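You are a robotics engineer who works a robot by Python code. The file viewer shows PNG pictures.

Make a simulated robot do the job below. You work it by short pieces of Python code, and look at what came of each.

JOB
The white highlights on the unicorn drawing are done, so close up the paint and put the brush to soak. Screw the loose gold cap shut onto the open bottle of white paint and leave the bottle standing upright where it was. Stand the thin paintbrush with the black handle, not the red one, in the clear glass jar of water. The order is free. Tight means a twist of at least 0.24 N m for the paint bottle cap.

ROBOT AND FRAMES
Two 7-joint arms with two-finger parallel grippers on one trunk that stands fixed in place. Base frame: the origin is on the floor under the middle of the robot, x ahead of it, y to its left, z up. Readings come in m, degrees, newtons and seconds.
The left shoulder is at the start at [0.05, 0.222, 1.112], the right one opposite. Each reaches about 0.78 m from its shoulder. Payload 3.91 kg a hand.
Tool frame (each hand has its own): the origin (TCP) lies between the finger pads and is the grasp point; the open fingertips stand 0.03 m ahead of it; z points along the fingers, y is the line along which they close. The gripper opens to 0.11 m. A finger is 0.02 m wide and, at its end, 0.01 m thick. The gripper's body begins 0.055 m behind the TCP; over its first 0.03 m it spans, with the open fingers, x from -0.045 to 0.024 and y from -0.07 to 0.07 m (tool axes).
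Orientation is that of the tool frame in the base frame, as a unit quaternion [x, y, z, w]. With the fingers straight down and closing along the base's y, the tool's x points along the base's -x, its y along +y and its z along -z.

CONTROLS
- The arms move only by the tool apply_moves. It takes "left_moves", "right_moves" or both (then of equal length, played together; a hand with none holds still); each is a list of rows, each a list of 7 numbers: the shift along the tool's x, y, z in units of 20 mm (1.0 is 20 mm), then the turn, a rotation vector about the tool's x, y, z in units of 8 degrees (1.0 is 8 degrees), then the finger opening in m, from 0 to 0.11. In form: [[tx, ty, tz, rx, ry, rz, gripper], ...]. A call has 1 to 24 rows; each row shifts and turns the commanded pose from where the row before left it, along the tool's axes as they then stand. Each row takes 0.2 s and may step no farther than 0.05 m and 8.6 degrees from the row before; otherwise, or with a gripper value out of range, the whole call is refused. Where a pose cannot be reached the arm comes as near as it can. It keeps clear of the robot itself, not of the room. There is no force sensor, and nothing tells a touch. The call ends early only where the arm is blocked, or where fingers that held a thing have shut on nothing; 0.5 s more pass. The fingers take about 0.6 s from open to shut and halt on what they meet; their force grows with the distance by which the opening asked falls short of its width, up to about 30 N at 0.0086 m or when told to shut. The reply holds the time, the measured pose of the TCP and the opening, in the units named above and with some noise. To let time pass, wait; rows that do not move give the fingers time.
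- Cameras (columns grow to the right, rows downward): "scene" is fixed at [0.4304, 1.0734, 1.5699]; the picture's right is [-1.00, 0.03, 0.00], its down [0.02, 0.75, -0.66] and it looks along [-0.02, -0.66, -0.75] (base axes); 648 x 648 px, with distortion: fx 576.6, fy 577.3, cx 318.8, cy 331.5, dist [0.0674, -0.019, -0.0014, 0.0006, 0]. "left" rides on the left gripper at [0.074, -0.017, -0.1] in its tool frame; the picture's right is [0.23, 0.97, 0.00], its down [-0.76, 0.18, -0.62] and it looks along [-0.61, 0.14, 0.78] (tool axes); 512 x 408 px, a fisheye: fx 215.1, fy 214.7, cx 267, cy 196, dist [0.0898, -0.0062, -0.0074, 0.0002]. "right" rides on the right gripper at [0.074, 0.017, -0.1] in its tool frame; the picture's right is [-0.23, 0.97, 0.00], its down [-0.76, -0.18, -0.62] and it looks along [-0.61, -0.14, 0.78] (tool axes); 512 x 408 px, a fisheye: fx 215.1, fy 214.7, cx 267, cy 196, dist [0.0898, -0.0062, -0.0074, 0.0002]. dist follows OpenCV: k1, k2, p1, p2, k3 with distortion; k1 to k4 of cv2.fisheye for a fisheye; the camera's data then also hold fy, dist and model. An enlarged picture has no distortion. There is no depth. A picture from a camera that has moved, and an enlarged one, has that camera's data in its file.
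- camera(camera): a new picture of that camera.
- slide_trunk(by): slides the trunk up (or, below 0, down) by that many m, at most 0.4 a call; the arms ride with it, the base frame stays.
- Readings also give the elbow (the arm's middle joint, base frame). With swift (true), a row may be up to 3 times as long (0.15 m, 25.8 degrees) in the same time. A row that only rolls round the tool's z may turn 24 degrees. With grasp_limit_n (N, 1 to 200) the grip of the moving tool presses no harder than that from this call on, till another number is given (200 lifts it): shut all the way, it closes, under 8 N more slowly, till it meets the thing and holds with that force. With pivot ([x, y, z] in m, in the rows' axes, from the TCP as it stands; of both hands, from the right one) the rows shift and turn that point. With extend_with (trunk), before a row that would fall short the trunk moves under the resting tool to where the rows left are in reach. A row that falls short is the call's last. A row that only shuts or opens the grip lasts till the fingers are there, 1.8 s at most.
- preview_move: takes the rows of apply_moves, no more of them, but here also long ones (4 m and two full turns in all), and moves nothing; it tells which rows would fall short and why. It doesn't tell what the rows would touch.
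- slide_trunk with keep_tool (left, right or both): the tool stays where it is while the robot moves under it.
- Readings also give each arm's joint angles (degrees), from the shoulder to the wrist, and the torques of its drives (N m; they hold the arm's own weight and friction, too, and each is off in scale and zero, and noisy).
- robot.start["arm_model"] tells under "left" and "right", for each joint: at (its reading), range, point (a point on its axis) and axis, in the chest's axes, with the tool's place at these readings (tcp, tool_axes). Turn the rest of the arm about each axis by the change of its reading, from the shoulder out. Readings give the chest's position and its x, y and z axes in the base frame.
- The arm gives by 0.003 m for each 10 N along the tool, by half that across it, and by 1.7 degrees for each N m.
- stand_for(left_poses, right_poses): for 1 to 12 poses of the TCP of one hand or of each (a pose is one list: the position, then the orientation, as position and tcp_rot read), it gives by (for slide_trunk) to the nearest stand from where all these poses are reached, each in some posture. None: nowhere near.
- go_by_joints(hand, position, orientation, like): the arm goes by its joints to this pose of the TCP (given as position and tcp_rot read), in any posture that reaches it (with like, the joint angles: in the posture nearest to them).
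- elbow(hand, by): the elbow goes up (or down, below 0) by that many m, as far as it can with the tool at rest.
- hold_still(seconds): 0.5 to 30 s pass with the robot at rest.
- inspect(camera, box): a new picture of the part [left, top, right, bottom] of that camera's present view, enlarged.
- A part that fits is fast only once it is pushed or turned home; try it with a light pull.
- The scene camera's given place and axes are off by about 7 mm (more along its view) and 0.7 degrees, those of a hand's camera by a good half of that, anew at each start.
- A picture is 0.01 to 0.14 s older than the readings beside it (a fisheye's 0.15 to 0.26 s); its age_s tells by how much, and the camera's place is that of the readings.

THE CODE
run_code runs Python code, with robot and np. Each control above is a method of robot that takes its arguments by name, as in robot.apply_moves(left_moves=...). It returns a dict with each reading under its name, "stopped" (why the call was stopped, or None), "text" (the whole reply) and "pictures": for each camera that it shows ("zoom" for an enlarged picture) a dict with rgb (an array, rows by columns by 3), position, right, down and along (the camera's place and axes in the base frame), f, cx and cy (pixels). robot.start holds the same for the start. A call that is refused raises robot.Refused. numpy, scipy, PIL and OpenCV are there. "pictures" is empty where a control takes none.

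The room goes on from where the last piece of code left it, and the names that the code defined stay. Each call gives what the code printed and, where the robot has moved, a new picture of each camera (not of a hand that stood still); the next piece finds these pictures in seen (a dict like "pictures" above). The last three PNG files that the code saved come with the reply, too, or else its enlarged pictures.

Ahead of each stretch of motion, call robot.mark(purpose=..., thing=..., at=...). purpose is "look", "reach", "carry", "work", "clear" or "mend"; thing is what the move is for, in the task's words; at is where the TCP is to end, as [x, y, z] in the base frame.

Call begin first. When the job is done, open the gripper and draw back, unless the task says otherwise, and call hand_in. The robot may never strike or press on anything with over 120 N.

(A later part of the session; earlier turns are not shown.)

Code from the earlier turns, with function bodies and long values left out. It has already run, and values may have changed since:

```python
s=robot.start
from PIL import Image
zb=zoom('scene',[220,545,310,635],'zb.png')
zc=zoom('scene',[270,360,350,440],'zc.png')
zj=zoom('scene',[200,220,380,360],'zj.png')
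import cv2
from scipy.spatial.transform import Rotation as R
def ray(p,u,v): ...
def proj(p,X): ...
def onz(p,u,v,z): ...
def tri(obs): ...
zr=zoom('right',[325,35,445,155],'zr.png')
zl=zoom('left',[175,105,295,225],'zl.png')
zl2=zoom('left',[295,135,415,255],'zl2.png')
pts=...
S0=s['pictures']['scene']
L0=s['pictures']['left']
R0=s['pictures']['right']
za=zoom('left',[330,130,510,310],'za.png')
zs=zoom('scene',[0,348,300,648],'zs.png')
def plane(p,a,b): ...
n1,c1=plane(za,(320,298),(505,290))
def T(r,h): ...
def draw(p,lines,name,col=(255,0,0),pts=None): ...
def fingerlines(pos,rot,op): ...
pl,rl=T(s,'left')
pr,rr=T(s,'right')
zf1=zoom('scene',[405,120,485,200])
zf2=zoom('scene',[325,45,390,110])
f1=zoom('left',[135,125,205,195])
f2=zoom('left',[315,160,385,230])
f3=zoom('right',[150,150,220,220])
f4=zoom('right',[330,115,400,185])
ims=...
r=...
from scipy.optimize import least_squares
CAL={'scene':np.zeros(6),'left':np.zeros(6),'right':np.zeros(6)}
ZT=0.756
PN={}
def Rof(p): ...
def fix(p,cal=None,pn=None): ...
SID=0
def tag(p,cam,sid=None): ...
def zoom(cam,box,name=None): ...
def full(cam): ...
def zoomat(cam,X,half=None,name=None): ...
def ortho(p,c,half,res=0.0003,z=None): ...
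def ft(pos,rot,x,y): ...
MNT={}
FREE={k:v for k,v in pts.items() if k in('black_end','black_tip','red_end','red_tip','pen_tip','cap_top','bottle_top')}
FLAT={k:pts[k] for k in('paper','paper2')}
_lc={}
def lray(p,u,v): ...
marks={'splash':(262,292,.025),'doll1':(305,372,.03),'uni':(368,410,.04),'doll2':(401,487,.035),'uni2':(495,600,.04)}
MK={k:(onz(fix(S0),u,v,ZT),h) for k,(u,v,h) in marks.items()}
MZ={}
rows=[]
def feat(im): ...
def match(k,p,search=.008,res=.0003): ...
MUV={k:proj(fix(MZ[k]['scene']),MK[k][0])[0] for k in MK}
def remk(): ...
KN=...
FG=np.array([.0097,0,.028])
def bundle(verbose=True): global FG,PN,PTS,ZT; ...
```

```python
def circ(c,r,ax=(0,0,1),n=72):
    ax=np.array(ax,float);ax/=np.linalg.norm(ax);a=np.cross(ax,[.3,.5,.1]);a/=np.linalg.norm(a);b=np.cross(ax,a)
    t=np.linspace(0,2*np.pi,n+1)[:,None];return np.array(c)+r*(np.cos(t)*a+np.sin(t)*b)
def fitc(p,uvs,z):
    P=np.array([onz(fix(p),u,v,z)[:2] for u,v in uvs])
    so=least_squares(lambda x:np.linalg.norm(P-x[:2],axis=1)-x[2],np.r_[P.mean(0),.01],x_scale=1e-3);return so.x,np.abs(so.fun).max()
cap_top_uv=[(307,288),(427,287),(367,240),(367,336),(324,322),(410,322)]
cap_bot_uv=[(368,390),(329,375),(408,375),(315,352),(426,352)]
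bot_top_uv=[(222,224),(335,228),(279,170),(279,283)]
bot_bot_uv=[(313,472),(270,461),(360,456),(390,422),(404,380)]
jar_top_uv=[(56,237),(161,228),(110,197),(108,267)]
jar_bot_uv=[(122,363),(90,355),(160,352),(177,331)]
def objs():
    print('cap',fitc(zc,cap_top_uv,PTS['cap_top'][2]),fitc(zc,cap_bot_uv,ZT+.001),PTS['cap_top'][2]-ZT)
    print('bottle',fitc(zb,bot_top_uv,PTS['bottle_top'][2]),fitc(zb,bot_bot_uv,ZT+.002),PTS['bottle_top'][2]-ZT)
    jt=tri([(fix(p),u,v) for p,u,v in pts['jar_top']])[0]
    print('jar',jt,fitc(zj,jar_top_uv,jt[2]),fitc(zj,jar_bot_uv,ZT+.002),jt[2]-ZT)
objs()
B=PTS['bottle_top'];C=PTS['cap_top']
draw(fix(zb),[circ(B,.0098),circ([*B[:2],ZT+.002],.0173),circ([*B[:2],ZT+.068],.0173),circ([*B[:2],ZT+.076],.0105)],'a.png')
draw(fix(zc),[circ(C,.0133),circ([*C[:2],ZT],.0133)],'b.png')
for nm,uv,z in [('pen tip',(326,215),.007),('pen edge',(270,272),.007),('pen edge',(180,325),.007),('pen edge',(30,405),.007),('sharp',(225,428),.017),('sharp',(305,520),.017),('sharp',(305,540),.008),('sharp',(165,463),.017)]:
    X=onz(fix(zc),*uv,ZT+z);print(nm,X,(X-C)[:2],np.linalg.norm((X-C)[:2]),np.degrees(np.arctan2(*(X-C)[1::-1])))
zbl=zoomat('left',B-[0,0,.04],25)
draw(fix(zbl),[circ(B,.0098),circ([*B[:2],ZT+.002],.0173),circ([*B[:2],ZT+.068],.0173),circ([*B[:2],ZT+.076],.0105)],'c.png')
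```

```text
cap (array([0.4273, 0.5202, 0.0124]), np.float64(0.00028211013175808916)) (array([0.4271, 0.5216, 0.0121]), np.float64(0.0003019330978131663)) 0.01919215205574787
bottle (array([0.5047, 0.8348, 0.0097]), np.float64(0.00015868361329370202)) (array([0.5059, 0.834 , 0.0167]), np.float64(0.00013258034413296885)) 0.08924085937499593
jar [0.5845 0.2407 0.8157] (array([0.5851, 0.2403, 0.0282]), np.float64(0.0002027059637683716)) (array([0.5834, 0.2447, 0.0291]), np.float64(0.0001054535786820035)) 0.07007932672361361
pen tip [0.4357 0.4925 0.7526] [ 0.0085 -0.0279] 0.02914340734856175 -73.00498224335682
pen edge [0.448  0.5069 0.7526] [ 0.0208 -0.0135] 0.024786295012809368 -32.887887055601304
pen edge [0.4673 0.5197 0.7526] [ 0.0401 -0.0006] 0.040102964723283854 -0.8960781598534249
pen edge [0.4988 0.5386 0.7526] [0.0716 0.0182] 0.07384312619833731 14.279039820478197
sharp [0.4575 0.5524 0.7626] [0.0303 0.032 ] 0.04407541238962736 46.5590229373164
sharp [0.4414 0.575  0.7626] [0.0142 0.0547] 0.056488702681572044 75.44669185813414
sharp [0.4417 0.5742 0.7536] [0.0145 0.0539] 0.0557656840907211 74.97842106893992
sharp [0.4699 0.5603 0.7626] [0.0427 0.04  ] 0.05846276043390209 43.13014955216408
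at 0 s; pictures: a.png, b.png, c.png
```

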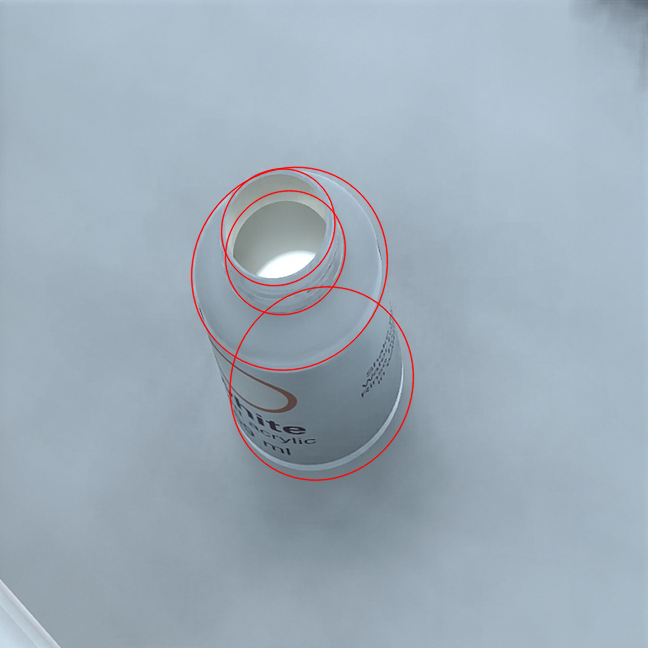

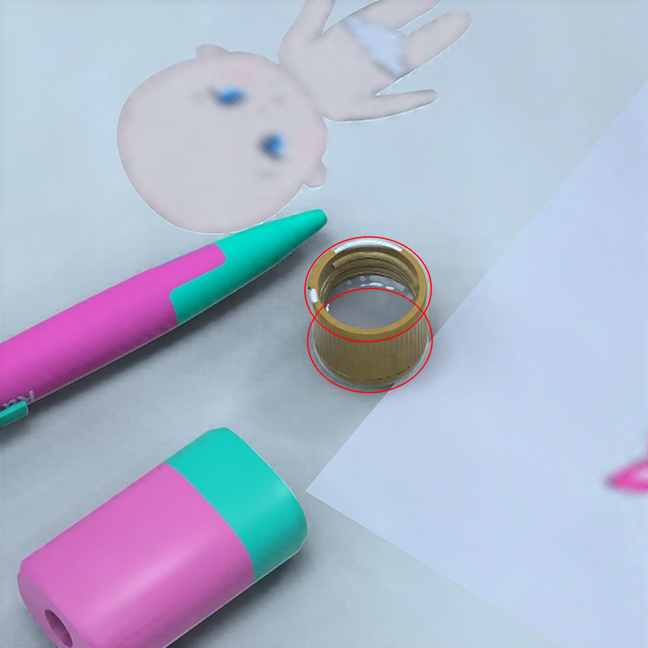

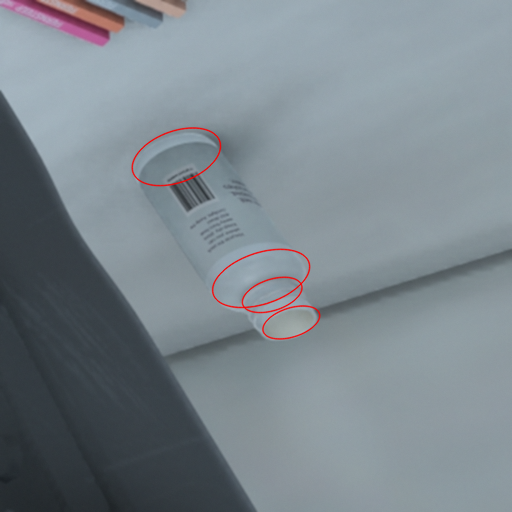

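```python
AM=s['arm_model']
def fk(h,q,cz=1.1123,allp=False):
    m=AM[h];Rm=np.eye(3);t=np.zeros(3);P=[];A=[]
    for i in range(7):
        a=np.array(m['axis'][i]);a=a/np.linalg.norm(a);p=np.array(m['point'][i])
        P.append(Rm@p+t+[0,0,cz]);A.append(Rm@a)
        Ri=cv2.Rodrigues(a*np.radians(q[i]-m['at'][i]))[0]
        t=Rm@(p-Ri@p)+t;Rm=Rm@Ri
    pos=Rm@np.array(m['tcp'])+t+[0,0,cz];Rt=Rm@np.array(m['tool_axes']).T
    return (pos,Rt,np.array(P),np.array(A)) if allp else (pos,Rt)
def ik(h,pos,rot,q0,cz,w=2e-5):
    rg=np.array(AM[h]['range']);Rt=rot.as_matrix()
    def f(q):
        p,M=fk(h,q,cz);return np.r_[p-pos,.2*cv2.Rodrigues(M@Rt.T)[0].ravel(),w*(q-q0)]
    so=least_squares(f,np.clip(q0,rg[:,0]+3.1,rg[:,1]-3.1),bounds=(rg[:,0]+3,rg[:,1]-3),x_scale=30)
    return so.x,np.linalg.norm(so.fun[:6])
def az(a): return np.array([np.cos(np.radians(a)),np.sin(np.radians(a)),0])
UP=np.array([0,0,1.])
def frame(z,x):
    z=np.array(z,float);z/=np.linalg.norm(z);x=np.array(x,float);x=x-z*(x@z);x/=np.linalg.norm(x)
    return R.from_matrix(np.stack([x,np.cross(z,x),z],1))
def Rz(a): return R.from_rotvec([0,0,np.radians(a)])
def torows(p0,r0,path):
    rows=[]
    for p,r,g in path:
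        rows.append([*(r0.inv().apply(p-p0)/.02),*(np.degrees((r0.inv()*r).as_rotvec())/8),g]);p0,r0=p,r
    return [[float(v) for v in r] for r in rows]
last=s
be,bt=PTS['black_end'].copy(),PTS['black_tip'].copy()
d=bt-be;BL=np.linalg.norm(d);d[2]=0;d/=np.linalg.norm(d);print(BL,np.degrees(np.arctan2(d[1],d[0])))
J=np.array([.5845,.2425,ZT])
def sind(a): return np.sin(np.radians(a))
def cosd(a): return np.cos(np.radians(a))
cz=1.1123-.15
for tilt in (20,30):
  rg_=frame(-UP*cosd(tilt)+d*sind(tilt),-d)
  G=bt-d*.11;G[2]=ZT+.003
  pg=G-rg_.apply([0,0,.022])
  q1,e=ik('left',pg,rg_,np.array(s['left_joint angles']),cz);print(tilt,q1.round(),e,fk('left',q1,cz,True)[2][3])
  tip_t=rg_.inv().apply(bt-pg)
  for yaw in (-30,-45,-60,-75,-90):
    rj=Rz(yaw)*R.from_rotvec(np.cross(UP,d)*np.radians(70))*rg_
    for hz in (.008,.09):
        pj=J+[0,0,hz]-rj.apply(tip_t)
        q2,e=ik('left',pj,rj,q1,cz);print('  ',yaw,hz,pj,q2.round(),round(e,4),fk('left',q2,cz,True)[2][3])
r=robot.preview_move(left_moves=torows(pl,rl,[(pg+[0,0,.15],rg_,.04)]));print(r)
zoom('scene',[380,140,610,370],'a.png')
zbr=zoom('scene',[285,245,375,325],'b.png')
```

```text
0.17399117725477242 -34.87996005415304
20 [-28. 125.  13. 132.  93. -37.  23.] 1.8468613606327827e-05 [0.1487 0.4641 1.1063]
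   -30 0.008 [0.576  0.2606 0.8714] [ -63.  144.   63.   84.   88. -105.  -32.] 0.1196 [0.278  0.3828 1.0683]
   -30 0.09 [0.576  0.2606 0.9534] [ -63.  144.   72.   80.   82. -112.  -38.] 0.1206 [0.2773 0.3818 1.0714]
   -45 0.008 [0.581  0.2622 0.8714] [ -63.  144.   63.   87.   79. -101.  -43.] 0.1037 [0.278  0.3828 1.0682]
   -45 0.09 [0.581  0.2622 0.9534] [ -63.  144.   74.   84.   74. -112.  -50.] 0.1018 [0.2772 0.3817 1.0717]
   -60 0.008 [0.5862 0.2625 0.8714] [-63. 144.  62.  90.  73. -96. -53.] 0.0848 [0.2781 0.3829 1.068 ]
   -60 0.09 [0.5862 0.2625 0.9534] [ -63.  144.   73.   86.   69. -106.  -61.] 0.0814 [0.2772 0.3817 1.0716]
   -75 0.008 [0.5913 0.2613 0.8714] [-63. 144.  61.  93.  67. -90. -62.] 0.0639 [0.2781 0.383  1.0677]
   -75 0.09 [0.5913 0.2613 0.9534] [ -63.  144.   73.   88.   65. -100.  -71.] 0.0591 [0.2772 0.3817 1.0715]
   -90 0.008 [0.596  0.2589 0.8714] [-63. 144.  60.  94.  63. -84. -70.] 0.0417 [0.2782 0.3832 1.0674]
   -90 0.09 [0.596  0.2589 0.9534] [-63. 144.  72.  89.  62. -94. -80.] 0.0357 [0.2773 0.3818 1.0714]
30 [-23. 110.   8. 137.  78. -38.  25.] 2.830285149487934e-05 [0.1078 0.5017 1.0491]
   -30 0.008 [0.5748 0.2631 0.8741] [ -63.  144.   64.   80.   92. -101.  -32.] 0.0984 [0.278  0.3827 1.0685]
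   -30 0.09 [0.5748 0.2631 0.9561] [ -63.  144.   75.   76.   87. -112.  -37.] 0.1007 [0.277  0.3816 1.0723]
   -45 0.008 [0.5805 0.2649 0.8741] [-63. 144.  63.  83.  85. -97. -43.] 0.0857 [0.278  0.3827 1.0685]
   -45 0.09 [0.5805 0.2649 0.9561] [ -63.  144.   75.   79.   80. -109.  -50.] 0.0868 [0.277  0.3815 1.0723]
   -60 0.008 [0.5864 0.2652 0.8741] [-63. 144.  63.  86.  80. -93. -55.] 0.0705 [0.278  0.3828 1.0684]
   -60 0.09 [0.5864 0.2652 0.9561] [ -63.  144.   75.   82.   76. -104.  -62.] 0.0704 [0.277  0.3816 1.0723]
   -75 0.008 [0.5922 0.2639 0.8741] [-63. 144.  63.  87.  75. -88. -65.] 0.0535 [0.278  0.3828 1.0682]
   -75 0.09 [0.5922 0.2639 0.9561] [-63. 144.  75.  83.  72. -99. -73.] 0.0525 [0.277  0.3816 1.0722]
   -90 0.008 [0.5975 0.2612 0.8741] [-63. 144.  62.  88.  72. -82. -76.] 0.0354 [0.2781 0.3829 1.068 ]
   -90 0.09 [0.5975 0.2612 0.9561] [-63. 144.  75.  83.  71. -93. -85.] 0.0337 [0.277  0.3816 1.0722]
{'stopped': None, 'text': 'every row is in reach', 'every row is in reach': '', 'pictures': {}}
at 0 s; pictures: scene, a.png, b.png
```

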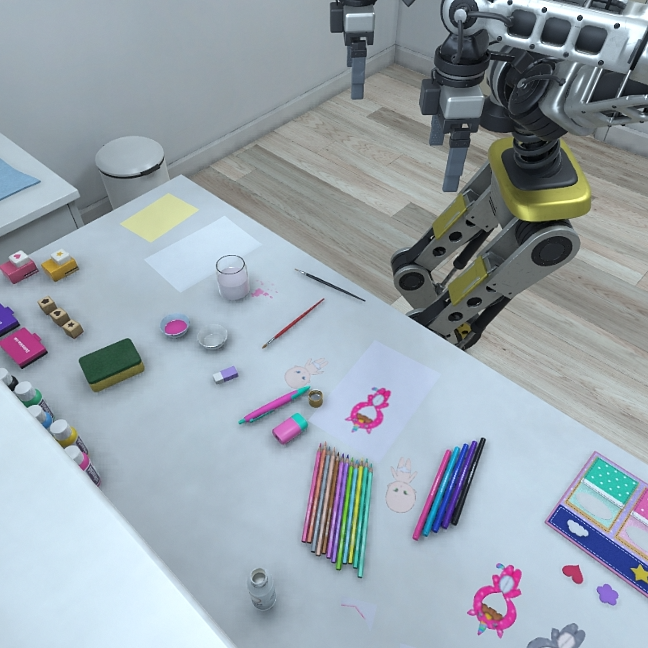

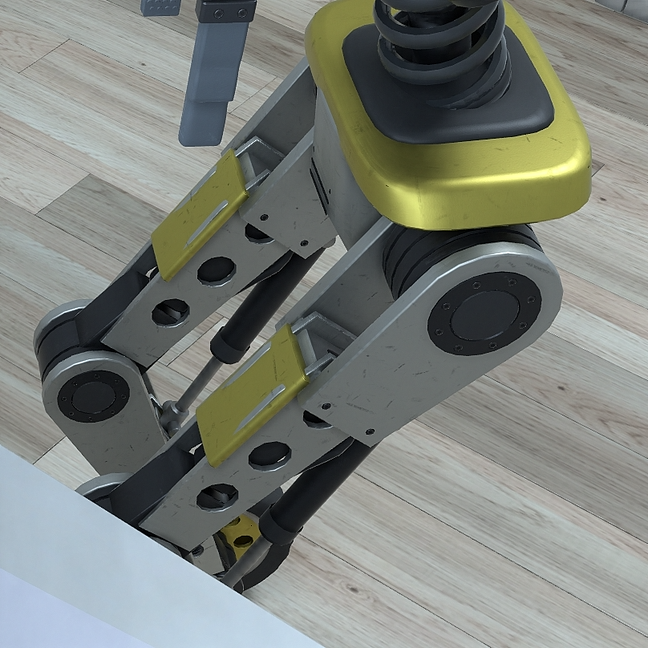

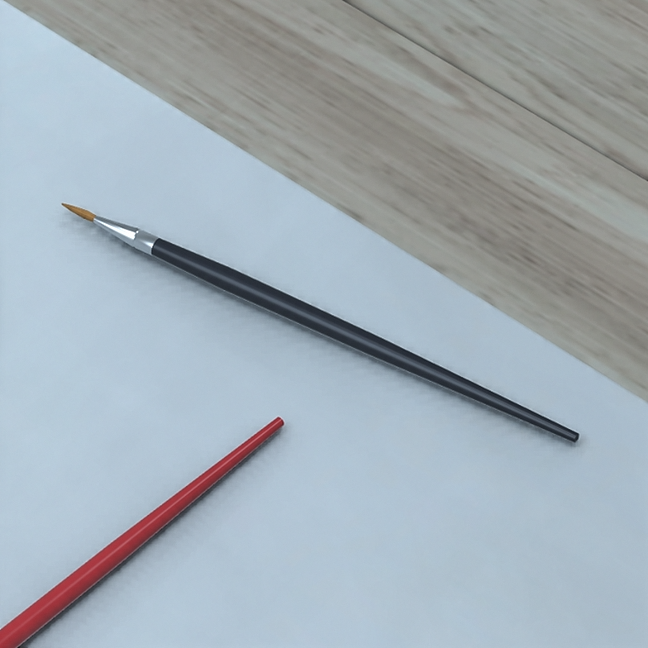

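```python
def interp(p0,r0,p1,r1,n):
    rv=(r1*r0.inv()).as_rotvec()
    return [(p0+(p1-p0)*t,R.from_rotvec(rv*t)*r0) for t in np.arange(1,n+1)/n]
def follow(h,q,keys,cz,n=6,verbose=True):
    p,M=fk(h,q,cz);r=R.from_matrix(M);tot=0;emax=0
    for nm,p1,r1 in keys:
        em=0;qa=q.copy()
        for pp,rr_ in interp(p,r,p1,r1,n):
            q2,e=ik(h,pp,rr_,q,cz);tot+=np.abs(q2-q).sum();q=q2;em=max(em,e)
        if verbose: print(f'  {nm:8s}',p1.round(3),q.round(),'err',round(em,4),'elbow',fk(h,q,cz,True)[2][3].round(3),'rot',round(np.degrees((r1*r.inv()).magnitude())))
        p,r=p1,r1;emax=max(emax,em)
    return q,tot,emax
def mkkeys(tilt,sg,yaw,capaz,hoaz,horoll):
    rg_=frame(-UP*cosd(tilt)+d*sind(tilt),sg*d)
    G=bt-d*.105;G[2]=ZT+.003;pg=G-rg_.apply([0,0,.022]);tip_t=rg_.inv().apply(bt-pg)
    rj=Rz(yaw)*R.from_rotvec(np.cross(UP,d)*np.radians(68))*rg_
    pj=J+[0,0,.008]-rj.apply(tip_t)
    rc=frame(-UP,az(capaz));pc=np.array([*C[:2],ZT+.032])
    rh=frame(az(hoaz),UP)*Rz(horoll);ph=np.array([.40,.30,.93])-.02*az(hoaz)
    rb=frame(az(53)*cosd(13)-UP*sind(13),UP);pb=np.array([*B[:2],ZT+.045])-rb.apply([0,0,.016])
    rs=Rz(-100)*rb;ps=np.array([.42,.19,.82])-rs.apply([0,0,.016])
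    return [('brush',pg,rg_),('up',pj+[0,0,.08],rj),('jar',pj,rj),('cap',pc,rc),('hand',ph,rh),('bottle',pb,rb),('screw',ps,rs)]
for sg,capaz,horoll in ((-1,135,-90),(-1,135,180),(-1,135,90),(1,-45,0)):
  for seed in ([110,55,-90,130,60,-50,0],[110,55,-90,130,-100,50,0]):
    ks=mkkeys(20,sg,-80,capaz,-90,horoll)
    best=min([ik('left',ks[0][1]+[0,0,.05],ks[0][2],np.array(seed[:6]+[j7],float),cz) for j7 in (-140,0,140)],key=lambda a:round(a[1],3)+1e-6*np.abs(a[0][:6]-seed[:6]).sum())
    print(sg,capaz,horoll,best[0].round(),best[1])
    print(follow('left',best[0],ks,cz)[1:])
```

```text
-1 135 -90 [105.  77. -98. 131.  90. -74.  20.] 2.6580039879970806e-05
  brush    [0.372 0.249 0.769] [  97.   77. -101.  132.   81.  -67.   21.] err 0.0 elbow [0.135 0.508 0.969] rot 0
  up       [0.594 0.263 0.946] [ 116.   21. -114.   69.   71. -100.  -76.] err 0.0 elbow [0.308 0.314 1.081] rot 101
  jar      [0.594 0.263 0.866] [ 109.   23. -117.   74.   68.  -96.  -68.] err 0.0 elbow [0.319 0.32  1.046] rot 0
  cap      [0.427 0.52  0.778] [ 111.   75. -116.   78.   96.  -86.  -44.] err 0.0 elbow [0.14  0.506 0.987] rot 83
  hand     [0.4  0.32 0.93] [ 152.  101. -144.  103.  161.  -75. -169.] err 0.0596 elbow [0.044 0.517 0.916] rot 149
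  bottle   [0.495 0.822 0.794] [  77.   66. -109.   30.    1.  -15.  -62.] err 0.0281 elbow [0.184 0.486 0.925] rot 145
  screw    [0.409 0.201 0.824] [  84.   88. -107.  131.   48.    4. -154.] err 0.0006 elbow [0.077 0.519 0.954] rot 100
(np.float64(2056.667858613045), np.float64(0.059564550530734284))
-1 135 -90 [ 106.   77.  -99.  131.  -90.   74. -160.] 5.8401559557959365e-06
  brush    [0.372 0.249 0.769] [  97.   77. -101.  132.  -99.   67. -159.] err 0.0 elbow [0.135 0.508 0.97 ] rot 0
  up       [0.594 0.263 0.946] [ 133.   15. -144.  111. -118.   83. -169.] err 0.2039 elbow [0.273 0.287 1.15 ] rot 101
  jar      [0.594 0.263 0.866] [ 123.   15. -144.  109. -122.   83. -169.] err 0.2 elbow [0.301 0.29  1.109] rot 0
  cap      [0.427 0.52  0.778] [ 130.   73. -144.  105. -106.   75. -169.] err 0.1609 elbow [0.136 0.503 1.014] rot 83
  hand     [0.4  0.32 0.93] [ -53.  106.   40.   81. -161.  -91. -169.] err 0.1471 elbow [0.135 0.505 1.008] rot 149
  bottle   [0.495 0.822 0.794] [ -63.  142.  -36.   61. -161.   19. -169.] err 0.1565 elbow [0.26  0.414 1.051] rot 145
  screw    [0.409 0.201 0.824] [ -20.  144.   21.  141. -161.   33. -169.] err 0.2993 elbow [0.153 0.391 1.185] rot 100
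(np.float64(1869.8408982141732), np.float64(0.29934292670829055))
-1 135 180 [105.  77. -98. 131.  90. -74.  20.] 2.6580039879970806e-05
  brush    [0.372 0.249 0.769] [  97.   77. -101.  132.   81.  -67.   21.] err 0.0 elbow [0.135 0.508 0.969] rot 0
  up       [0.594 0.263 0.946] [ 116.   21. -114.   69.   71. -100.  -76.] err 0.0 elbow [0.308 0.314 1.081] rot 101
  jar      [0.594 0.263 0.866] [ 109.   23. -117.   74.   68.  -96.  -68.] err 0.0 elbow [0.319 0.32  1.046] rot 0
  cap      [0.427 0.52  0.778] [ 111.   75. -116.   78.   96.  -86.  -44.] err 0.0 elbow [0.14  0.506 0.987] rot 83
  hand     [0.4  0.32 0.93] [ 28.  70. -16.  86. 161. -88. -78.] err 0.0001 elbow [0.116 0.501 0.878] rot 98
  bottle   [0.495 0.822 0.794] [  52.   63.  -43.   30.    2.  -15. -108.] err 0.0 elbow [0.174 0.482 0.884] rot 168
  screw    [0.409 0.201 0.824] [  57.   88.  -79.  132. -134.   -3.   28.] err 0.0003 elbow [0.076 0.519 0.95 ] rot 100
(np.float64(1961.8633939683402), np.float64(0.00026486135597972885))
-1 135 180 [ 106.   77.  -99.  131.  -90.   74. -160.] 5.8401559557959365e-06
  brush    [0.372 0.249 0.769] [  97.   77. -101.  132.  -99.   67. -159.] err 0.0 elbow [0.135 0.508 0.97 ] rot 0
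  up       [0.594 0.263 0.946] [ 133.   15. -144.  111. -118.   83. -169.] err 0.2039 elbow [0.273 0.287 1.15 ] rot 101
  jar      [0.594 0.263 0.866] [ 123.   15. -144.  109. -122.   83. -169.] err 0.2 elbow [0.301 0.29  1.109] rot 0
  cap      [0.427 0.52  0.778] [ 130.   73. -144.  105. -106.   75. -169.] err 0.1609 elbow [0.136 0.503 1.014] rot 83
  hand     [0.4  0.32 0.93] [ -35.  127.   -6.   86. -143.  -97. -128.] err 0.1638 elbow [0.169 0.461 1.096] rot 98
  bottle   [0.495 0.822 0.794] [ -63.  142.  -36.   61. -161.   19. -169.] err 0.0794 elbow [0.26  0.414 1.051] rot 168
  screw    [0.409 0.201 0.824] [ -20.  144.   21.  141. -161.   33. -169.] err 0.2993 elbow [0.153 0.391 1.185] rot 100
(np.float64(1786.8633756935933), np.float64(0.29934292670818907))
-1 135 90 [105.  77. -98. 131.  90. -74.  20.] 2.6580039879970806e-05
  brush    [0.372 0.249 0.769] [  97.   77. -101.  132.   81.  -67.   21.] err 0.0 elbow [0.135 0.508 0.969] rot 0
  up       [0.594 0.263 0.946] [ 116.   21. -114.   69.   71. -100.  -76.] err 0.0 elbow [0.308 0.314 1.081] rot 101
  jar      [0.594 0.263 0.866] [ 109.   23. -117.   74.   68.  -96.  -68.] err 0.0 elbow [0.319 0.32  1.046] rot 0
  cap      [0.427 0.52  0.778] [ 111.   75. -116.   78.   96.  -86.  -44.] err 0.0 elbow [0.14  0.506 0.987] rot 83
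  hand     [0.4  0.32 0.93] [ 28.  70. -16.  86. 161. -88.  12.] err 0.0 elbow [0.116 0.501 0.878] rot 98
  bottle   [0.495 0.822 0.794] [  84.   61. -144.   24.  161.   11.  167.] err 0.0101 elbow [0.204 0.476 0.93 ] rot 163
  screw    [0.409 0.201 0.824] [  7.  86. -27. 132. 161.  -2.  92.] err 0.0004 elbow [0.071 0.519 0.937] rot 100
(np.float64(2189.888689066351), np.float64(0.010146717695329528))
-1 135 90 [ 106.   77.  -99.  131.  -90.   74. -160.] 5.8401559557959365e-06
  brush    [0.372 0.249 0.769] [  97.   77. -101.  132.  -99.   67. -159.] err 0.0 elbow [0.135 0.508 0.97 ] rot 0
  up       [0.594 0.263 0.946] [ 133.   15. -144.  111. -118.   83. -169.] err 0.2039 elbow [0.273 0.287 1.15 ] rot 101
  jar      [0.594 0.263 0.866] [ 123.   15. -144.  109. -122.   83. -169.] err 0.2 elbow [0.301 0.29  1.109] rot 0
  cap      [0.427 0.52  0.778] [ 130.   73. -144.  105. -106.   75. -169.] err 0.1609 elbow [0.136 0.503 1.014] rot 83
  hand     [0.4  0.32 0.93] [  24.   56.    3.   86.  -34.   95. -155.] err 0.1307 elbow [0.137 0.469 0.819] rot 98
  bottle   [0.495 0.822 0.794] [  45.   54.    1.   30.    3.  -15. -148.] err 0.0 elbow [0.188 0.463 0.853] rot 163
  screw    [0.409 0.201 0.824] [ -63.   92.   40.  131.   60.    5. -165.] err 0.0009 elbow [0.079 0.519 0.96 ] rot 100
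(np.float64(2061.3253236984897), np.float64(0.20388062185228062))
1 -45 0 [ 105.   77.  -98.  131.   90.  -74. -160.] 3.4237835822182e-05
  brush    [0.372 0.249 0.769] [  97.   77. -101.  132.   81.  -67. -159.] err 0.0 elbow [0.135 0.508 0.969] rot 0
  up       [0.594 0.263 0.946] [ 133.   15. -144.  111.   62.  -83. -169.] err 0.2039 elbow [0.273 0.287 1.15 ] rot 101
  jar      [0.594 0.263 0.866] [ 123.   15. -144.  109.   58.  -83. -169.] err 0.2 elbow [0.301 0.29  1.109] rot 0
  cap      [0.427 0.52  0.778] [ 130.   73. -144.  105.   74.  -74. -169.] err 0.161 elbow [0.136 0.503 1.014] rot 83
  hand     [0.4  0.32 0.93] [ -35.  127.   -7.   86.   37.   97. -128.] err 0.1638 elbow [0.17  0.46  1.097] rot 98
  bottle   [0.495 0.822 0.794] [ -63.  124.  -16.   51.  161.   20. -169.] err 0.0402 elbow [0.203 0.472 1.019] rot 143
  screw    [0.409 0.201 0.824] [ -35.  144.  -13.  128.   91.   55. -169.] err 0.0233 elbow [0.202 0.401 1.147] rot 100
(np.float64(1914.3096216411977), np.float64(0.20390275014381662))
1 -45 0 [106.  77. -99. 131. -90.  74.  20.] 4.0402449104958086e-06
  brush    [0.372 0.249 0.769] [  97.   77. -101.  132.  -99.   67.   21.] err 0.0 elbow [0.135 0.508 0.969] rot 0
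  up       [0.594 0.263 0.946] [ 116.   21. -114.   69. -109.  100.  -76.] err 0.0 elbow [0.308 0.314 1.081] rot 101
  jar      [0.594 0.263 0.866] [ 111.   22. -120.   74. -109.   94.  -67.] err 0.0 elbow [0.318 0.316 1.054] rot 0
  cap      [0.427 0.52  0.778] [ 113.   75. -119.   78.  -83.   85.  -44.] err 0.0 elbow [0.14  0.505 0.99 ] rot 83
  hand     [0.4  0.32 0.93] [ 103.   81. -111.   86.    3.   85.  -98.] err 0.0 elbow [0.114 0.514 0.97 ] rot 98
  bottle   [0.495 0.822 0.794] [  73.   53. -144.    5.  147.    2. -169.] err 0.0109 elbow [0.223 0.454 0.891] rot 143
  screw    [0.409 0.201 0.824] [  93.   88. -116.  132.   53.    4. -159.] err 0.0396 elbow [0.078 0.519 0.955] rot 100
(np.float64(1982.5088726781441), np.float64(0.03961980116281736))
at 0 s; pictures: none, as the robot has not moved
```

```python
TILT=15
rg_=frame(-UP*cosd(TILT)+d*sind(TILT),-d)
def brush_grasp(clear=.0003):
    # lowest pad corner (tool +x side) just over the table
    G=bt-d*.108;G[2]=ZT+clear
    return G-rg_.apply([.0097,0,FG[2]])
pg=brush_grasp();print(pg,rg_.apply([1,0,0]))
pre=pg-rg_.apply([0,0,.06])
q0=np.array(s['left_joint angles'])
qpre,e=ik('left',pre,rg_,np.array([112,72,-100,131,90,-74,20.]),cz);print(qpre,e)
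for t in np.linspace(0,1,6):
    p,M,P,A=fk('left',q0+(qpre-q0)*t,1.1123,True);print(p,M[:,2],P[3])
def upd(r,show=True):
    global last,SID
    last=r;SID+=1;HIST[SID]=r
    if show: print(r['text'])
    return r
HIST={0:s}
```

```text
[0.3777 0.2451 0.7751] [-0.7924  0.5524 -0.2588]
[ 111.9517   74.784  -101.8472  129.4763   95.2855  -79.4875   19.8565] 7.3117530177768e-07
[0.2268 0.3342 1.1102] [ 0.0032  0.0015 -1.    ] [-0.0305  0.4627  1.2695]
[0.2459 0.3515 1.0766] [ 0.0948 -0.1505 -0.9841] [-0.0317  0.4931  1.2068]
[0.2752 0.3425 1.0413] [ 0.1435 -0.258  -0.9554] [-0.0051  0.5124  1.1541]
[0.3089 0.3136 1.0133] [ 0.1595 -0.3014 -0.9401] [0.0412 0.5202 1.123 ]
[0.3395 0.2786 0.9945] [ 0.1715 -0.2661 -0.9486] [0.0946 0.5171 1.1199]
[0.365  0.2539 0.983 ] [ 0.2123 -0.148  -0.9659] [0.1416 0.5043 1.1448]
at 0 s; pictures: none, as the robot has not moved
```

```python
def L(v): return [float(x) for x in v]
robot.mark(purpose='reach',thing='thin paintbrush with the black handle',at=L(pg))
r=upd(robot.go_by_joints(hand='left',position=L(pre+[0,0,.15]),orientation=L(rg_.as_quat()),like=L(qpre)))
def addmarks(cam,thr=.93):
    f=full(cam);H,W=f['rgb'].shape[:2]
    pos,rot=T(last,cam);print('mount',rot.inv().apply(f['position']-pos))
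    for k,(c,h) in MK.items():
        if (c-f['position'])@f['along']<0.03: continue
        u,v=proj(fix(f),c)[0]
        if not(20<u<W-20 and 10<v<H-20): continue
        half=int(np.clip(215*(h+.01)*1.5/np.linalg.norm(c-f['position']),40,110))
        o,sc=match(k,zoomat(cam,c,half));print(k,round(sc,3),end='; ')
        if sc>thr: FLAT[k].append(o)
    print()
addmarks('left')
zb1=zoomat('left',(be+bt)/2,70,'a.png')
r=upd(robot.slide_trunk(by=-.15))
addmarks('left');addmarks('right')
zb2=zoomat('left',(be+bt)/2-.02*d,100,'b.png')
pl2,rl2=T(last,'left')
zf3=zoomat('scene',pl2+[0,0,-.03]);draw(fix(zf3),fingerlines(pl2+rl2.apply([0,0,FG[2]-.03]),rl2,.11+2*FG[1]),'c.png')
```

```text
t: 3.3
left_position: [0.3638, 0.2547, 0.9829]
left_tcp_rot: [0.297, 0.946, -0.038, 0.125]
left_opening: 0.11
left_joint angles: [108.2, 75.0, -97.4, 129.6, 94.9, -80.7, 20.0]
left_joint torques: [6.86, -2.31, 5.26, -1.53, -0.04, 0.17, -0.06]
left_elbow: [0.1441, 0.5053, 1.1404]
right_position: [0.3387, 0.0506, 1.1022]
right_tcp_rot: [0.0, 1.0, 0.0, 0.0]
right_opening: 0.11
right_joint angles: [112.1, 5.1, -78.8, 91.7, -67.1, 101.6, -88.8]
right_joint torques: [11.4, 3.29, 5.66, -1.14, -0.05, -0.02, 0.08]
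right_elbow: [0.3262, -0.2288, 1.2275]
trunk travel left (down, up): [-0.354, 0.129]
chest position: [0.0003, 0.0011, 1.1114]
chest axes: [[1.0, 0.0, 0.0001], [0.0, 1.0, 0.0], [-0.0001, 0.0, 1.0]]
mount [ 0.0716 -0.0172 -0.0996]
splash 0.993; doll1 0.978; 
t: 5.7
left_position: [0.3656, 0.2542, 0.8334]
left_tcp_rot: [0.297, 0.946, -0.038, 0.125]
left_opening: 0.11
left_joint angles: [108.2, 75.0, -97.2, 129.5, 95.0, -80.7, 20.0]
left_joint torques: [6.64, -2.79, 4.71, -1.13, -0.21, 0.32, 0.0]
left_elbow: [0.1416, 0.503, 0.9864]
right_position: [0.3372, 0.0526, 0.9536]
right_tcp_rot: [0.0, 1.0, 0.0, 0.0]
right_opening: 0.11
right_joint angles: [112.2, 5.0, -78.7, 91.6, -67.0, 101.7, -88.8]
right_joint torques: [11.01, 3.25, 5.29, -0.78, -0.16, -0.05, 0.12]
right_elbow: [0.3244, -0.2296, 1.0776]
trunk travel left (down, up): [-0.204, 0.279]
chest position: [-0.0012, -0.0001, 0.9616]
chest axes: [[1.0, 0.0, 0.0001], [0.0, 1.0, 0.0], [-0.0001, 0.0, 1.0]]
mount [ 0.0735 -0.0178 -0.1001]
splash 0.992; doll1 0.949; 
mount [ 0.0726  0.0174 -0.1008]
splash 0.038; doll1 0.029;
at 6 s; pictures: scene, right, left, a.png, b.png, c.png
```

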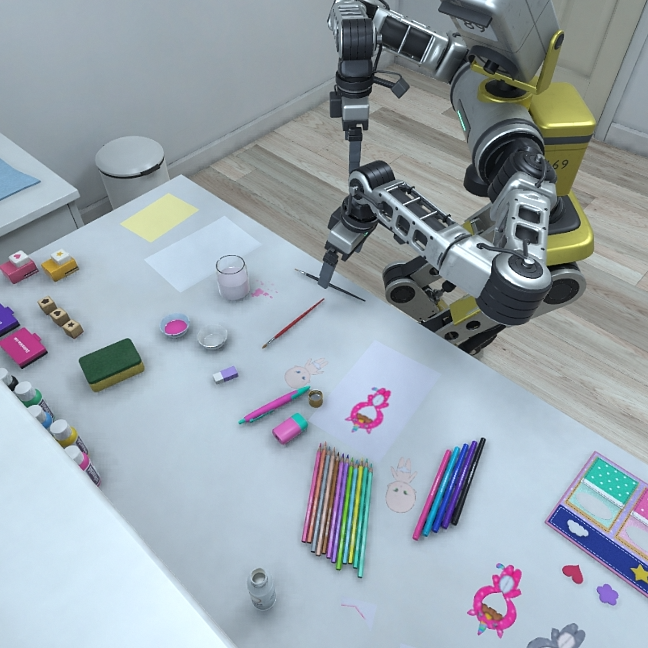

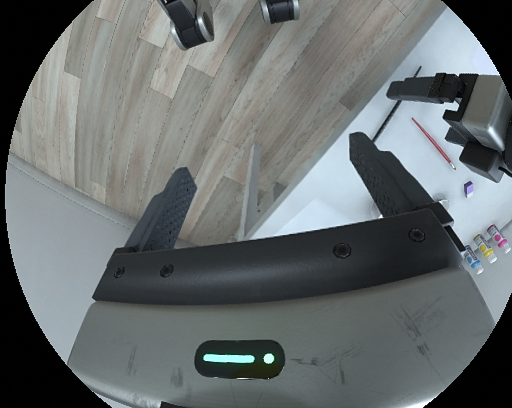

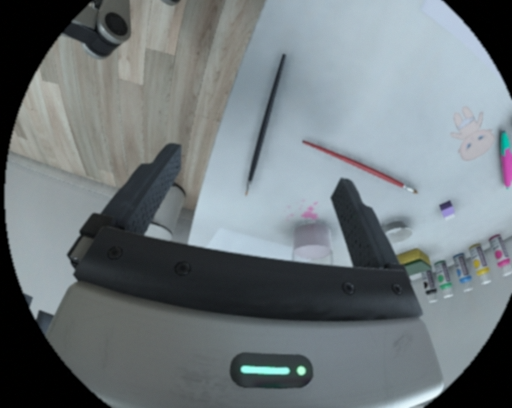

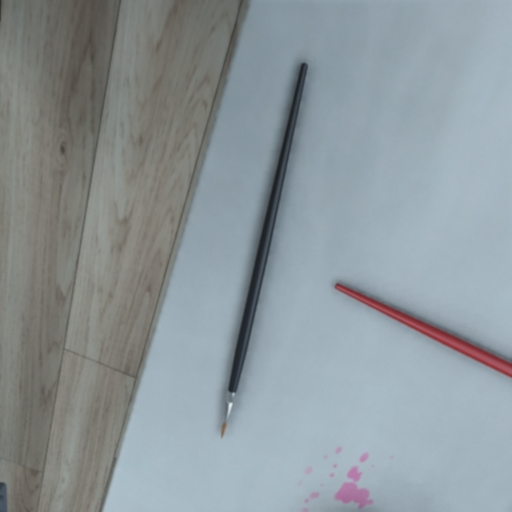

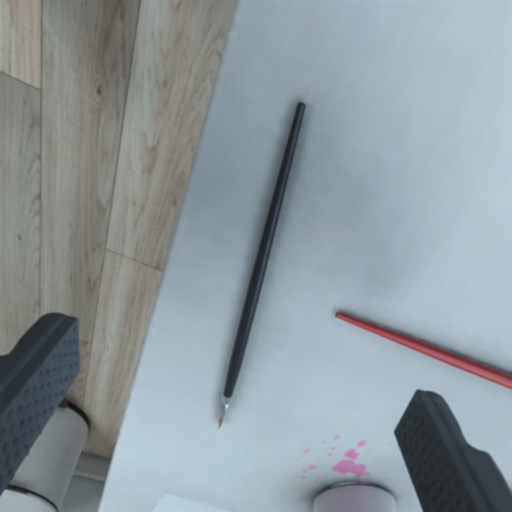

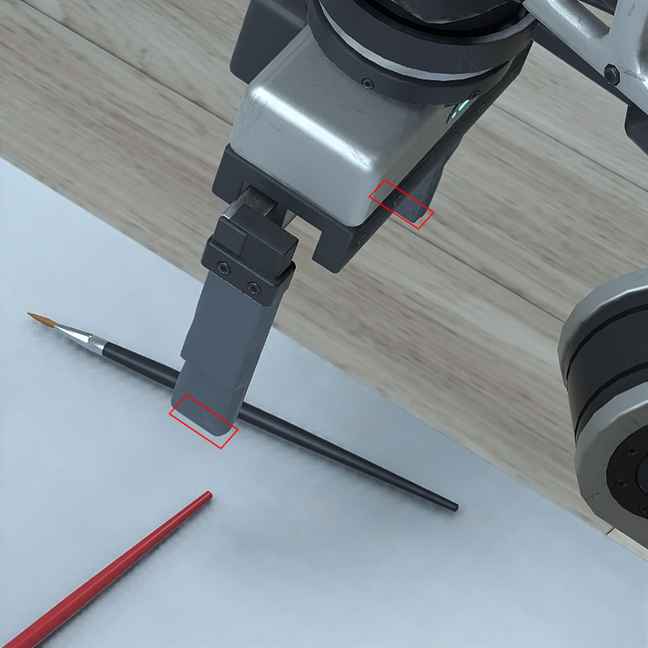

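```python
MT={'left':np.array([.074,-.017,-.1]),'right':np.array([.074,.017,-.1])}
MR={'left':rl.inv().as_matrix()@Rof(L0),'right':rr.inv().as_matrix()@Rof(R0)}
def nomR(h):
    a=np.array([0,0,-.005])-MT[h];a/=np.linalg.norm(a)
    rt=np.cross(a,[0,0,1.]);rt/=np.linalg.norm(rt);rt*=np.sign(rt[1]);return np.stack([rt,np.cross(a,rt),a],1)
for h in MR: print(nomR(h),np.degrees(R.from_matrix(nomR(h).T@MR[h]).as_rotvec()))
for p,sid in ((L0,0),(zb1,1),(zb2,2),(R0,0),(full('right'),2)):
    h=p['cam'];pos,rot=T(HIST[sid],h)
    print(h,sid,p['position']-rot.apply(MT[h]),pos,HIST[sid]['chest position'],np.degrees(R.from_matrix(nomR(h).T@rot.inv().as_matrix()@Rof(p)).as_rotvec()),fk(h,HIST[sid][h+'_joint angles'],1.1123-.15*(sid==2))[0])
print(pre,seen['left']['position'],zb2['position'])
```

```text
[[ 0.2239 -0.7613 -0.6085]
 [ 0.9746  0.1749  0.1398]
 [-0.     -0.6243  0.7812]] [ 0.0661 -0.0267 -0.0834]
[[-0.2239 -0.7613 -0.6085]
 [ 0.9746 -0.1749 -0.1398]
 [ 0.     -0.6243  0.7812]] [ 0.0752 -0.0724  0.2336]
left 0 [0.2292 0.3341 1.1097] [0.2263 0.3333 1.1093] [-0.0004, -0.0005, 1.1123] [ 0.0661 -0.0267 -0.0834] [0.2268 0.3342 1.1102]
left 1 [0.3656 0.2532 0.9831] [0.3638 0.2547 0.9829] [0.0003, 0.0011, 1.1114] [ 0.0632  0.0306 -0.1272] [0.3646 0.2538 0.9844]
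left 2 [0.3655 0.2533 0.8336] [0.3656 0.2542 0.8334] [-0.0012, -0.0001, 0.9616] [-0.0122  0.0448 -0.2032] [0.3652 0.2537 0.8355]
right 0 [0.338  0.0529 1.1028] [0.3388 0.0506 1.1021] [-0.0004, -0.0005, 1.1123] [ 0.0752 -0.0724  0.2336] [0.3373 0.0516 1.1035]
right 2 [0.3386 0.053  0.9544] [0.3372 0.0526 0.9536] [-0.0012, -0.0001, 0.9616] [ 0.0962 -0.2021  0.1062] [0.337  0.0521 0.9547]
[0.365  0.2539 0.833 ] [0.2758 0.2948 0.911 ] [0.2758 0.2948 0.911 ]
at 6 s; pictures: none, as the robot has not moved
```

```python
EST={}
CZ={0:1.1123,1:1.1123};CZNOW=.9628
def est(h,p=None,sid=None):
    sid=SID if sid is None else sid
    if (h,sid) not in EST:
        if p is None: p=robot.camera(camera=h)['pictures'][h]
        pos,rot=T(HIST[sid],h);pf,Mf=fk(h,HIST[sid][h+'_joint angles'],CZ.get(sid,CZNOW));pf=pf-[0,0,.0012]
        rc=R.from_matrix(Rof(p)@nomR(h).T)
        rm=R.concatenate([rot,rc]).mean()
        pc=p['position']-rm.apply(MT[h])
        EST[(h,sid)]=((pos+pc+pf)/3,rm,pos,pc,pf)
    return EST[(h,sid)][:2]
def repose(p):
    if p['cam']=='scene' or p.get('rp'): return p
    h=p['cam'];pos,rot=est(h,p,p['sid'])
    p['position']=pos+rot.apply(MT[h]);p['right'],p['down'],p['along']=(rot.as_matrix()@nomR(h)).T;p['rp']=True;return p
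def tag(p,cam,sid=None):
    p['cam']=cam;p['sid']=(0 if cam=='scene' else (SID if sid is None else sid));return repose(p)
FREE['black_end']+=[(zb1,304.5,63),(zb2,302,103)]
FREE['black_tip']+=[(zb1,222,438),(zb2,219,429)]
FREE['red_end']+=[(zb1,335,286),(zb2,336,314)]
FREE['black_end'][0]=(zbr,578,437);FREE['black_tip'][0]=(zbr,61,204);FREE['red_end'][0]=(zbr,282,420)
for dd in (FREE,FLAT):
    for o in dd.values():
        for p,u,v in o: repose(p)
for p in (f1,f2,f3,f4,L0,R0,zbl): repose(p)
_lc.clear()
KN=[]
eL0,eR0=est('left',sid=0),est('right',sid=0)
for p,(pos,rot),y,a,b in [(f1,eL0,-1,(354,178),(357,335)),(f2,eL0,1,(176,140),(104,274)),(f3,eR0,-1,(285,139),(360,282)),(f4,eR0,1,(131,177),(127,336))]:
    KN.append((p,*a,(pos,rot,1,y,.11),.0003,False));KN.append((p,*b,(pos,rot,-1,y,.11),.0003,False))
KN+= [(zf1,200,207,(*eL0,-1,-1,.11),.0008,False),(zf1,305,205,(*eL0,1,-1,.11),.0008,False),(zf2,219,220,(*eR0,-1,-1,.11),.0007,False),(zf3,417,222,(*est('left'),1,-1,.11),.0007,False)]
bundle()
for k,v in EST.items(): print(k,v[0],v[2]-v[0],v[3]-v[0],v[4]-v[0])
objs()
pr2,rr2=est('right')
zcam=zoom('scene',[320,30,430,140],'a.png')
zcam2=zoom('right',[380,50,510,180],'b.png')
```

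```text
known left 0.29; known left 0.07; known left 0.27; known left 0.1; known right 0.11; known right 0.16; known right 0.08; known right 0.11; known scene 0.57; known scene 0.73; known scene 0.49; known scene 1.07; black_end [0.3214 0.2839 0.7443] [0.07, 0.21, 0.18, 0.12, 0.03]
black_tip [0.4636 0.1842 0.7462] [0.68, 0.34, 0.47, 0.24, 0.27]
red_end [0.4034 0.2735 0.7443] [0.33, 0.41, 0.58, 0.25, 0.02]
red_tip [0.5244 0.3987 0.7463] [0.12, 0.13, 0.18]
pen_tip [0.4359 0.492  0.7499] [0.19, 0.31, 0.45]
cap_top [0.4276 0.5196 0.7618] [0.18, 0.22]
bottle_top [0.5064 0.8335 0.8308] [0.18, 0.52]
paper [0.3116 0.3856 0.7427] [1.48, 0.21, 0.69]
paper2 [0.4418 0.5564 0.7427] [0.27, 0.49]
splash [0.5286 0.2478 0.7427] [0.23, 0.15, 0.05, 0.05]
doll1 [0.4446 0.4545 0.7427] [0.21, 0.19, 0.15, 0.14, 0.13]
uni [0.3385 0.5395 0.7427] [0.32, 0.19, 0.3]
doll2 [0.3007 0.6815 0.7427] [0.12, 0.21]
uni2 [0.1964 0.8457 0.7427] [0.03, 0.07]
scene [  0.8635   0.5375 -10.0103] [-0.347  -0.5531  0.5086] sd [2.4001 2.2572 2.4128] [0.1085 0.1264 0.104 ]
left [ 3.8117 -5.2246  1.6154] [-0.0152  0.0077 -0.1894] sd [0.3864 1.1762 1.3248] [0.1112 0.1202 0.0949]
right [0.0071 1.4545 5.0781] [-0.0673 -0.0855 -0.1066] sd [0.4071 1.2196 1.414 ] [0.1444 0.129  0.098 ]
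ZT 0.7427288281086087 0.0017695979079690252 FG [0.0097 0.0007 0.029 ] [0.0001 0.0004 0.0018] cost 23.651777357396313
('right', 0) [0.338  0.0517 1.1024] [ 0.0008 -0.0011 -0.0003] [-0.0001  0.0012  0.0004] [-0.0007 -0.0001 -0.0001]
('left', 0) [0.2274 0.3339 1.1093] [-0.0011 -0.0006  0.    ] [0.0017 0.0002 0.0003] [-0.0006  0.0004 -0.0003]
('left', 1) [0.3647 0.2539 0.983 ] [-0.0009  0.0008 -0.0001] [ 0.0009 -0.0007  0.    ] [-0.0001 -0.0001  0.0001]
('left', 2) [0.3655 0.2537 0.8339] [ 0.0001  0.0005 -0.0005] [ 0.0001 -0.0004 -0.0003] [-0.0003 -0.      0.0008]
cap (array([0.4277, 0.5194, 0.0124]), np.float64(0.0002790209552498771)) (array([0.4274, 0.5208, 0.0121]), np.float64(0.0003069787307582901)) 0.0191164346080418
bottle (array([0.5064, 0.8334, 0.0097]), np.float64(0.00015640398107758836)) (array([0.5072, 0.833 , 0.0167]), np.float64(0.0001337355971324887)) 0.08808828341412711
jar [0.5839 0.24   0.8128] (array([0.5846, 0.2394, 0.0282]), np.float64(0.00019137327420209668)) (array([0.5828, 0.2438, 0.0291]), np.float64(9.461321099953762e-05)) 0.07003651059008786
at 6 s; pictures: a.png, b.png
```

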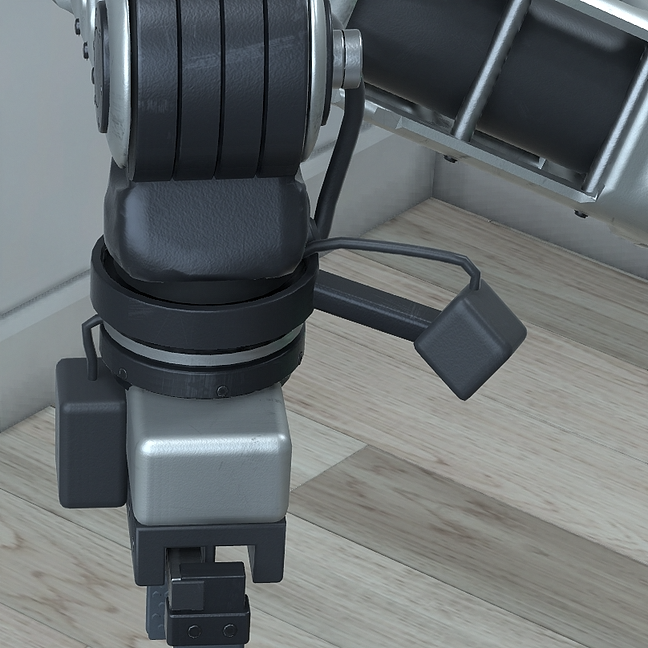

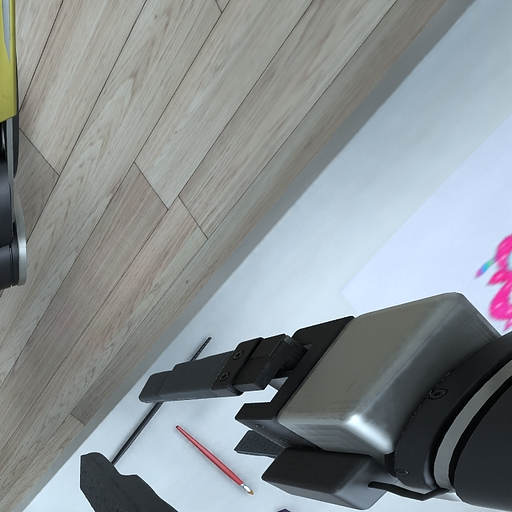

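```python
from scipy.spatial.transform import Slerp
CMD={'left':[pre+[0,0,.0005],rg_,.11],'right':[pr2.copy(),R.from_quat([0,1,0,0]),.11]}
def dense(h,wps,blend=.03):
    """polyline through (p,r) with rounded corners -> dense samples"""
    p,r=CMD[h][:2];P=[p];Q=[r.as_quat()]
    for w in wps:
        n=max(2,int(max(np.linalg.norm(w[0]-p),(w[1]*r.inv()).magnitude()*.3)/.001))
        for a,b in interp(p,r,w[0],w[1],n):
            q=b.as_quat();P.append(a);Q.append(q if q@Q[-1]>0 else -q)
        p,r=w[:2]
    P=np.array(P);Q=np.array(Q);k=int(blend/.001)
    if len(wps)>1 and k>0:
        P2=P.copy();Q2=Q.copy()
        for i in range(len(P)):
            m=min(k,i,len(P)-1-i);P2[i]=P[i-m:i+m+1].mean(0);Q2[i]=Q[i-m:i+m+1].mean(0)
        P,Q=P2,Q2
    return P,R.from_quat(Q)
def cost(P,Q,v,w):
    return np.r_[0,np.cumsum(np.maximum(np.linalg.norm(np.diff(P,axis=0),axis=1)/v,np.degrees((Q[1:]*Q[:-1].inv()).magnitude())/w)+1e-9)]
def prof(n):
    wt=np.minimum(1,np.minimum(np.arange(n)+.7,np.arange(n)[::-1]+.6)/2.2) if n>2 else np.ones(n)
    return wt
def plan(v=.04,w=8.,n=1,blend=.03,g=None,**hands):
    D={h:dense(h,wp,blend) for h,wp in hands.items()};Cs={h:cost(*D[h],v,w) for h in D}
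    tot=max(c[-1] for c in Cs.values())
    while prof(n).sum()/prof(n).max()<tot: n+=1
    u=np.cumsum(prof(n))/prof(n).sum();out={}
    for h,(P,Q) in D.items():
        c=Cs[h];t=np.minimum(u*c[-1],c[-1]);sl=Slerp(c,Q)
        gg=(g or {}).get(h,CMD[h][2])
        out[h]=[(np.array([np.interp(ti,c,P[:,j]) for j in range(3)]),sl(ti),gg(ui) if callable(gg) else gg) for ti,ui in zip(t,u)]
    return out
def rowsof(pl_,a=0,b=None):
    return {h+'_moves':torows(*(CMD[h][:2] if a==0 else path[a-1][:2]),path[a:b]) for h,path in pl_.items()}
def preview(pl_):
    n=len(next(iter(pl_.values())))
    idx=np.unique(np.round(np.linspace(0,n-1,min(n,24))).astype(int))
    return robot.preview_move(**rowsof({h:[p[i] for i in idx] for h,p in pl_.items()}))['text']
def short(r,hs=('left','right')):
    print('t',r['t'],'stopped',r['stopped'],'chest',r['chest position'])
    for h in hs: print(' ',h,r[h+'_position'],'d',(np.array(r[h+'_position'])-CMD[h][0])*1000,'rot err',np.degrees((R.from_quat(r[h+'_tcp_rot'])*CMD[h][1].inv()).as_rotvec()).round(2),'open',r[h+'_opening'],'q',r[h+'_joint angles'],'tau',r[h+'_joint torques'],'elbow',r[h+'_elbow'])
    ex=[k for k in r if k not in s and k!='pictures']
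    if ex: print({k:r[k] for k in ex})
def run(pl_,**kw):
    n=len(next(iter(pl_.values())));k=int(np.ceil(n/24));ed=np.round(np.linspace(0,n,k+1)).astype(int)
    chunks=[rowsof(pl_,a,b) for a,b in zip(ed[:-1],ed[1:])]
    for ch,b in zip(chunks,ed[1:]):
        r=upd(robot.apply_moves(**ch,**kw),False)
        for h in pl_: CMD[h]=list(pl_[h][b-1])
        short(r,list(pl_))
        if r['stopped']: print(r['text']);raise RuntimeError('stopped')
    return r
be,bt=PTS['black_end'].copy(),PTS['black_tip'].copy()
pg=brush_grasp(.0002);print(pg)
P_=plan(left=[(pg,rg_)],v=.013,g={'left':.024});print(len(P_['left']),preview(P_))
run(P_)
pe,re=est('left');print(pe-pg,EST[('left',SID)][2:])
def fl(h):
    pe,re=est(h);return fingerlines(pe+re.apply([0,0,FG[2]-.03]),re,last[h+'_opening']+2*FG[1])
tipw=pe+re.apply([0,0,.028])
z1=zoomat('left',tipw,45);draw(fix(z1),fl('left'),'a.png',pts=[be,bt])
z2=zoomat('scene',tipw,40,'b.png')
z3=zoomat('right',tipw,30,'c.png')
```

```text
[0.3765 0.2449 0.7734]
7 every row is in reach
t 7.4 stopped None chest [-0.0011, -0.0001, 0.9616]
  left [0.3764, 0.2464, 0.7738] d [-0.1396  1.4851  0.3535] rot err [-0.02 -0.05  0.13] open 0.0246 q [99.5, 72.4, -101.5, 128.6, 85.0, -72.3, 22.1] tau [7.4, -1.9, 5.06, -0.52, -0.15, 0.28, 0.0] elbow [0.1548, 0.4994, 0.9741]
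{"left joints allow a turn about the tool's z of": [190.0, -150.0]}
[-0.0001  0.0004  0.    ] (array([0.3764, 0.2464, 0.7738]), array([0.3764, 0.2445, 0.7728]), array([0.3764, 0.2451, 0.7739]))
at 7 s; pictures: scene, left, a.png, b.png, c.png
```

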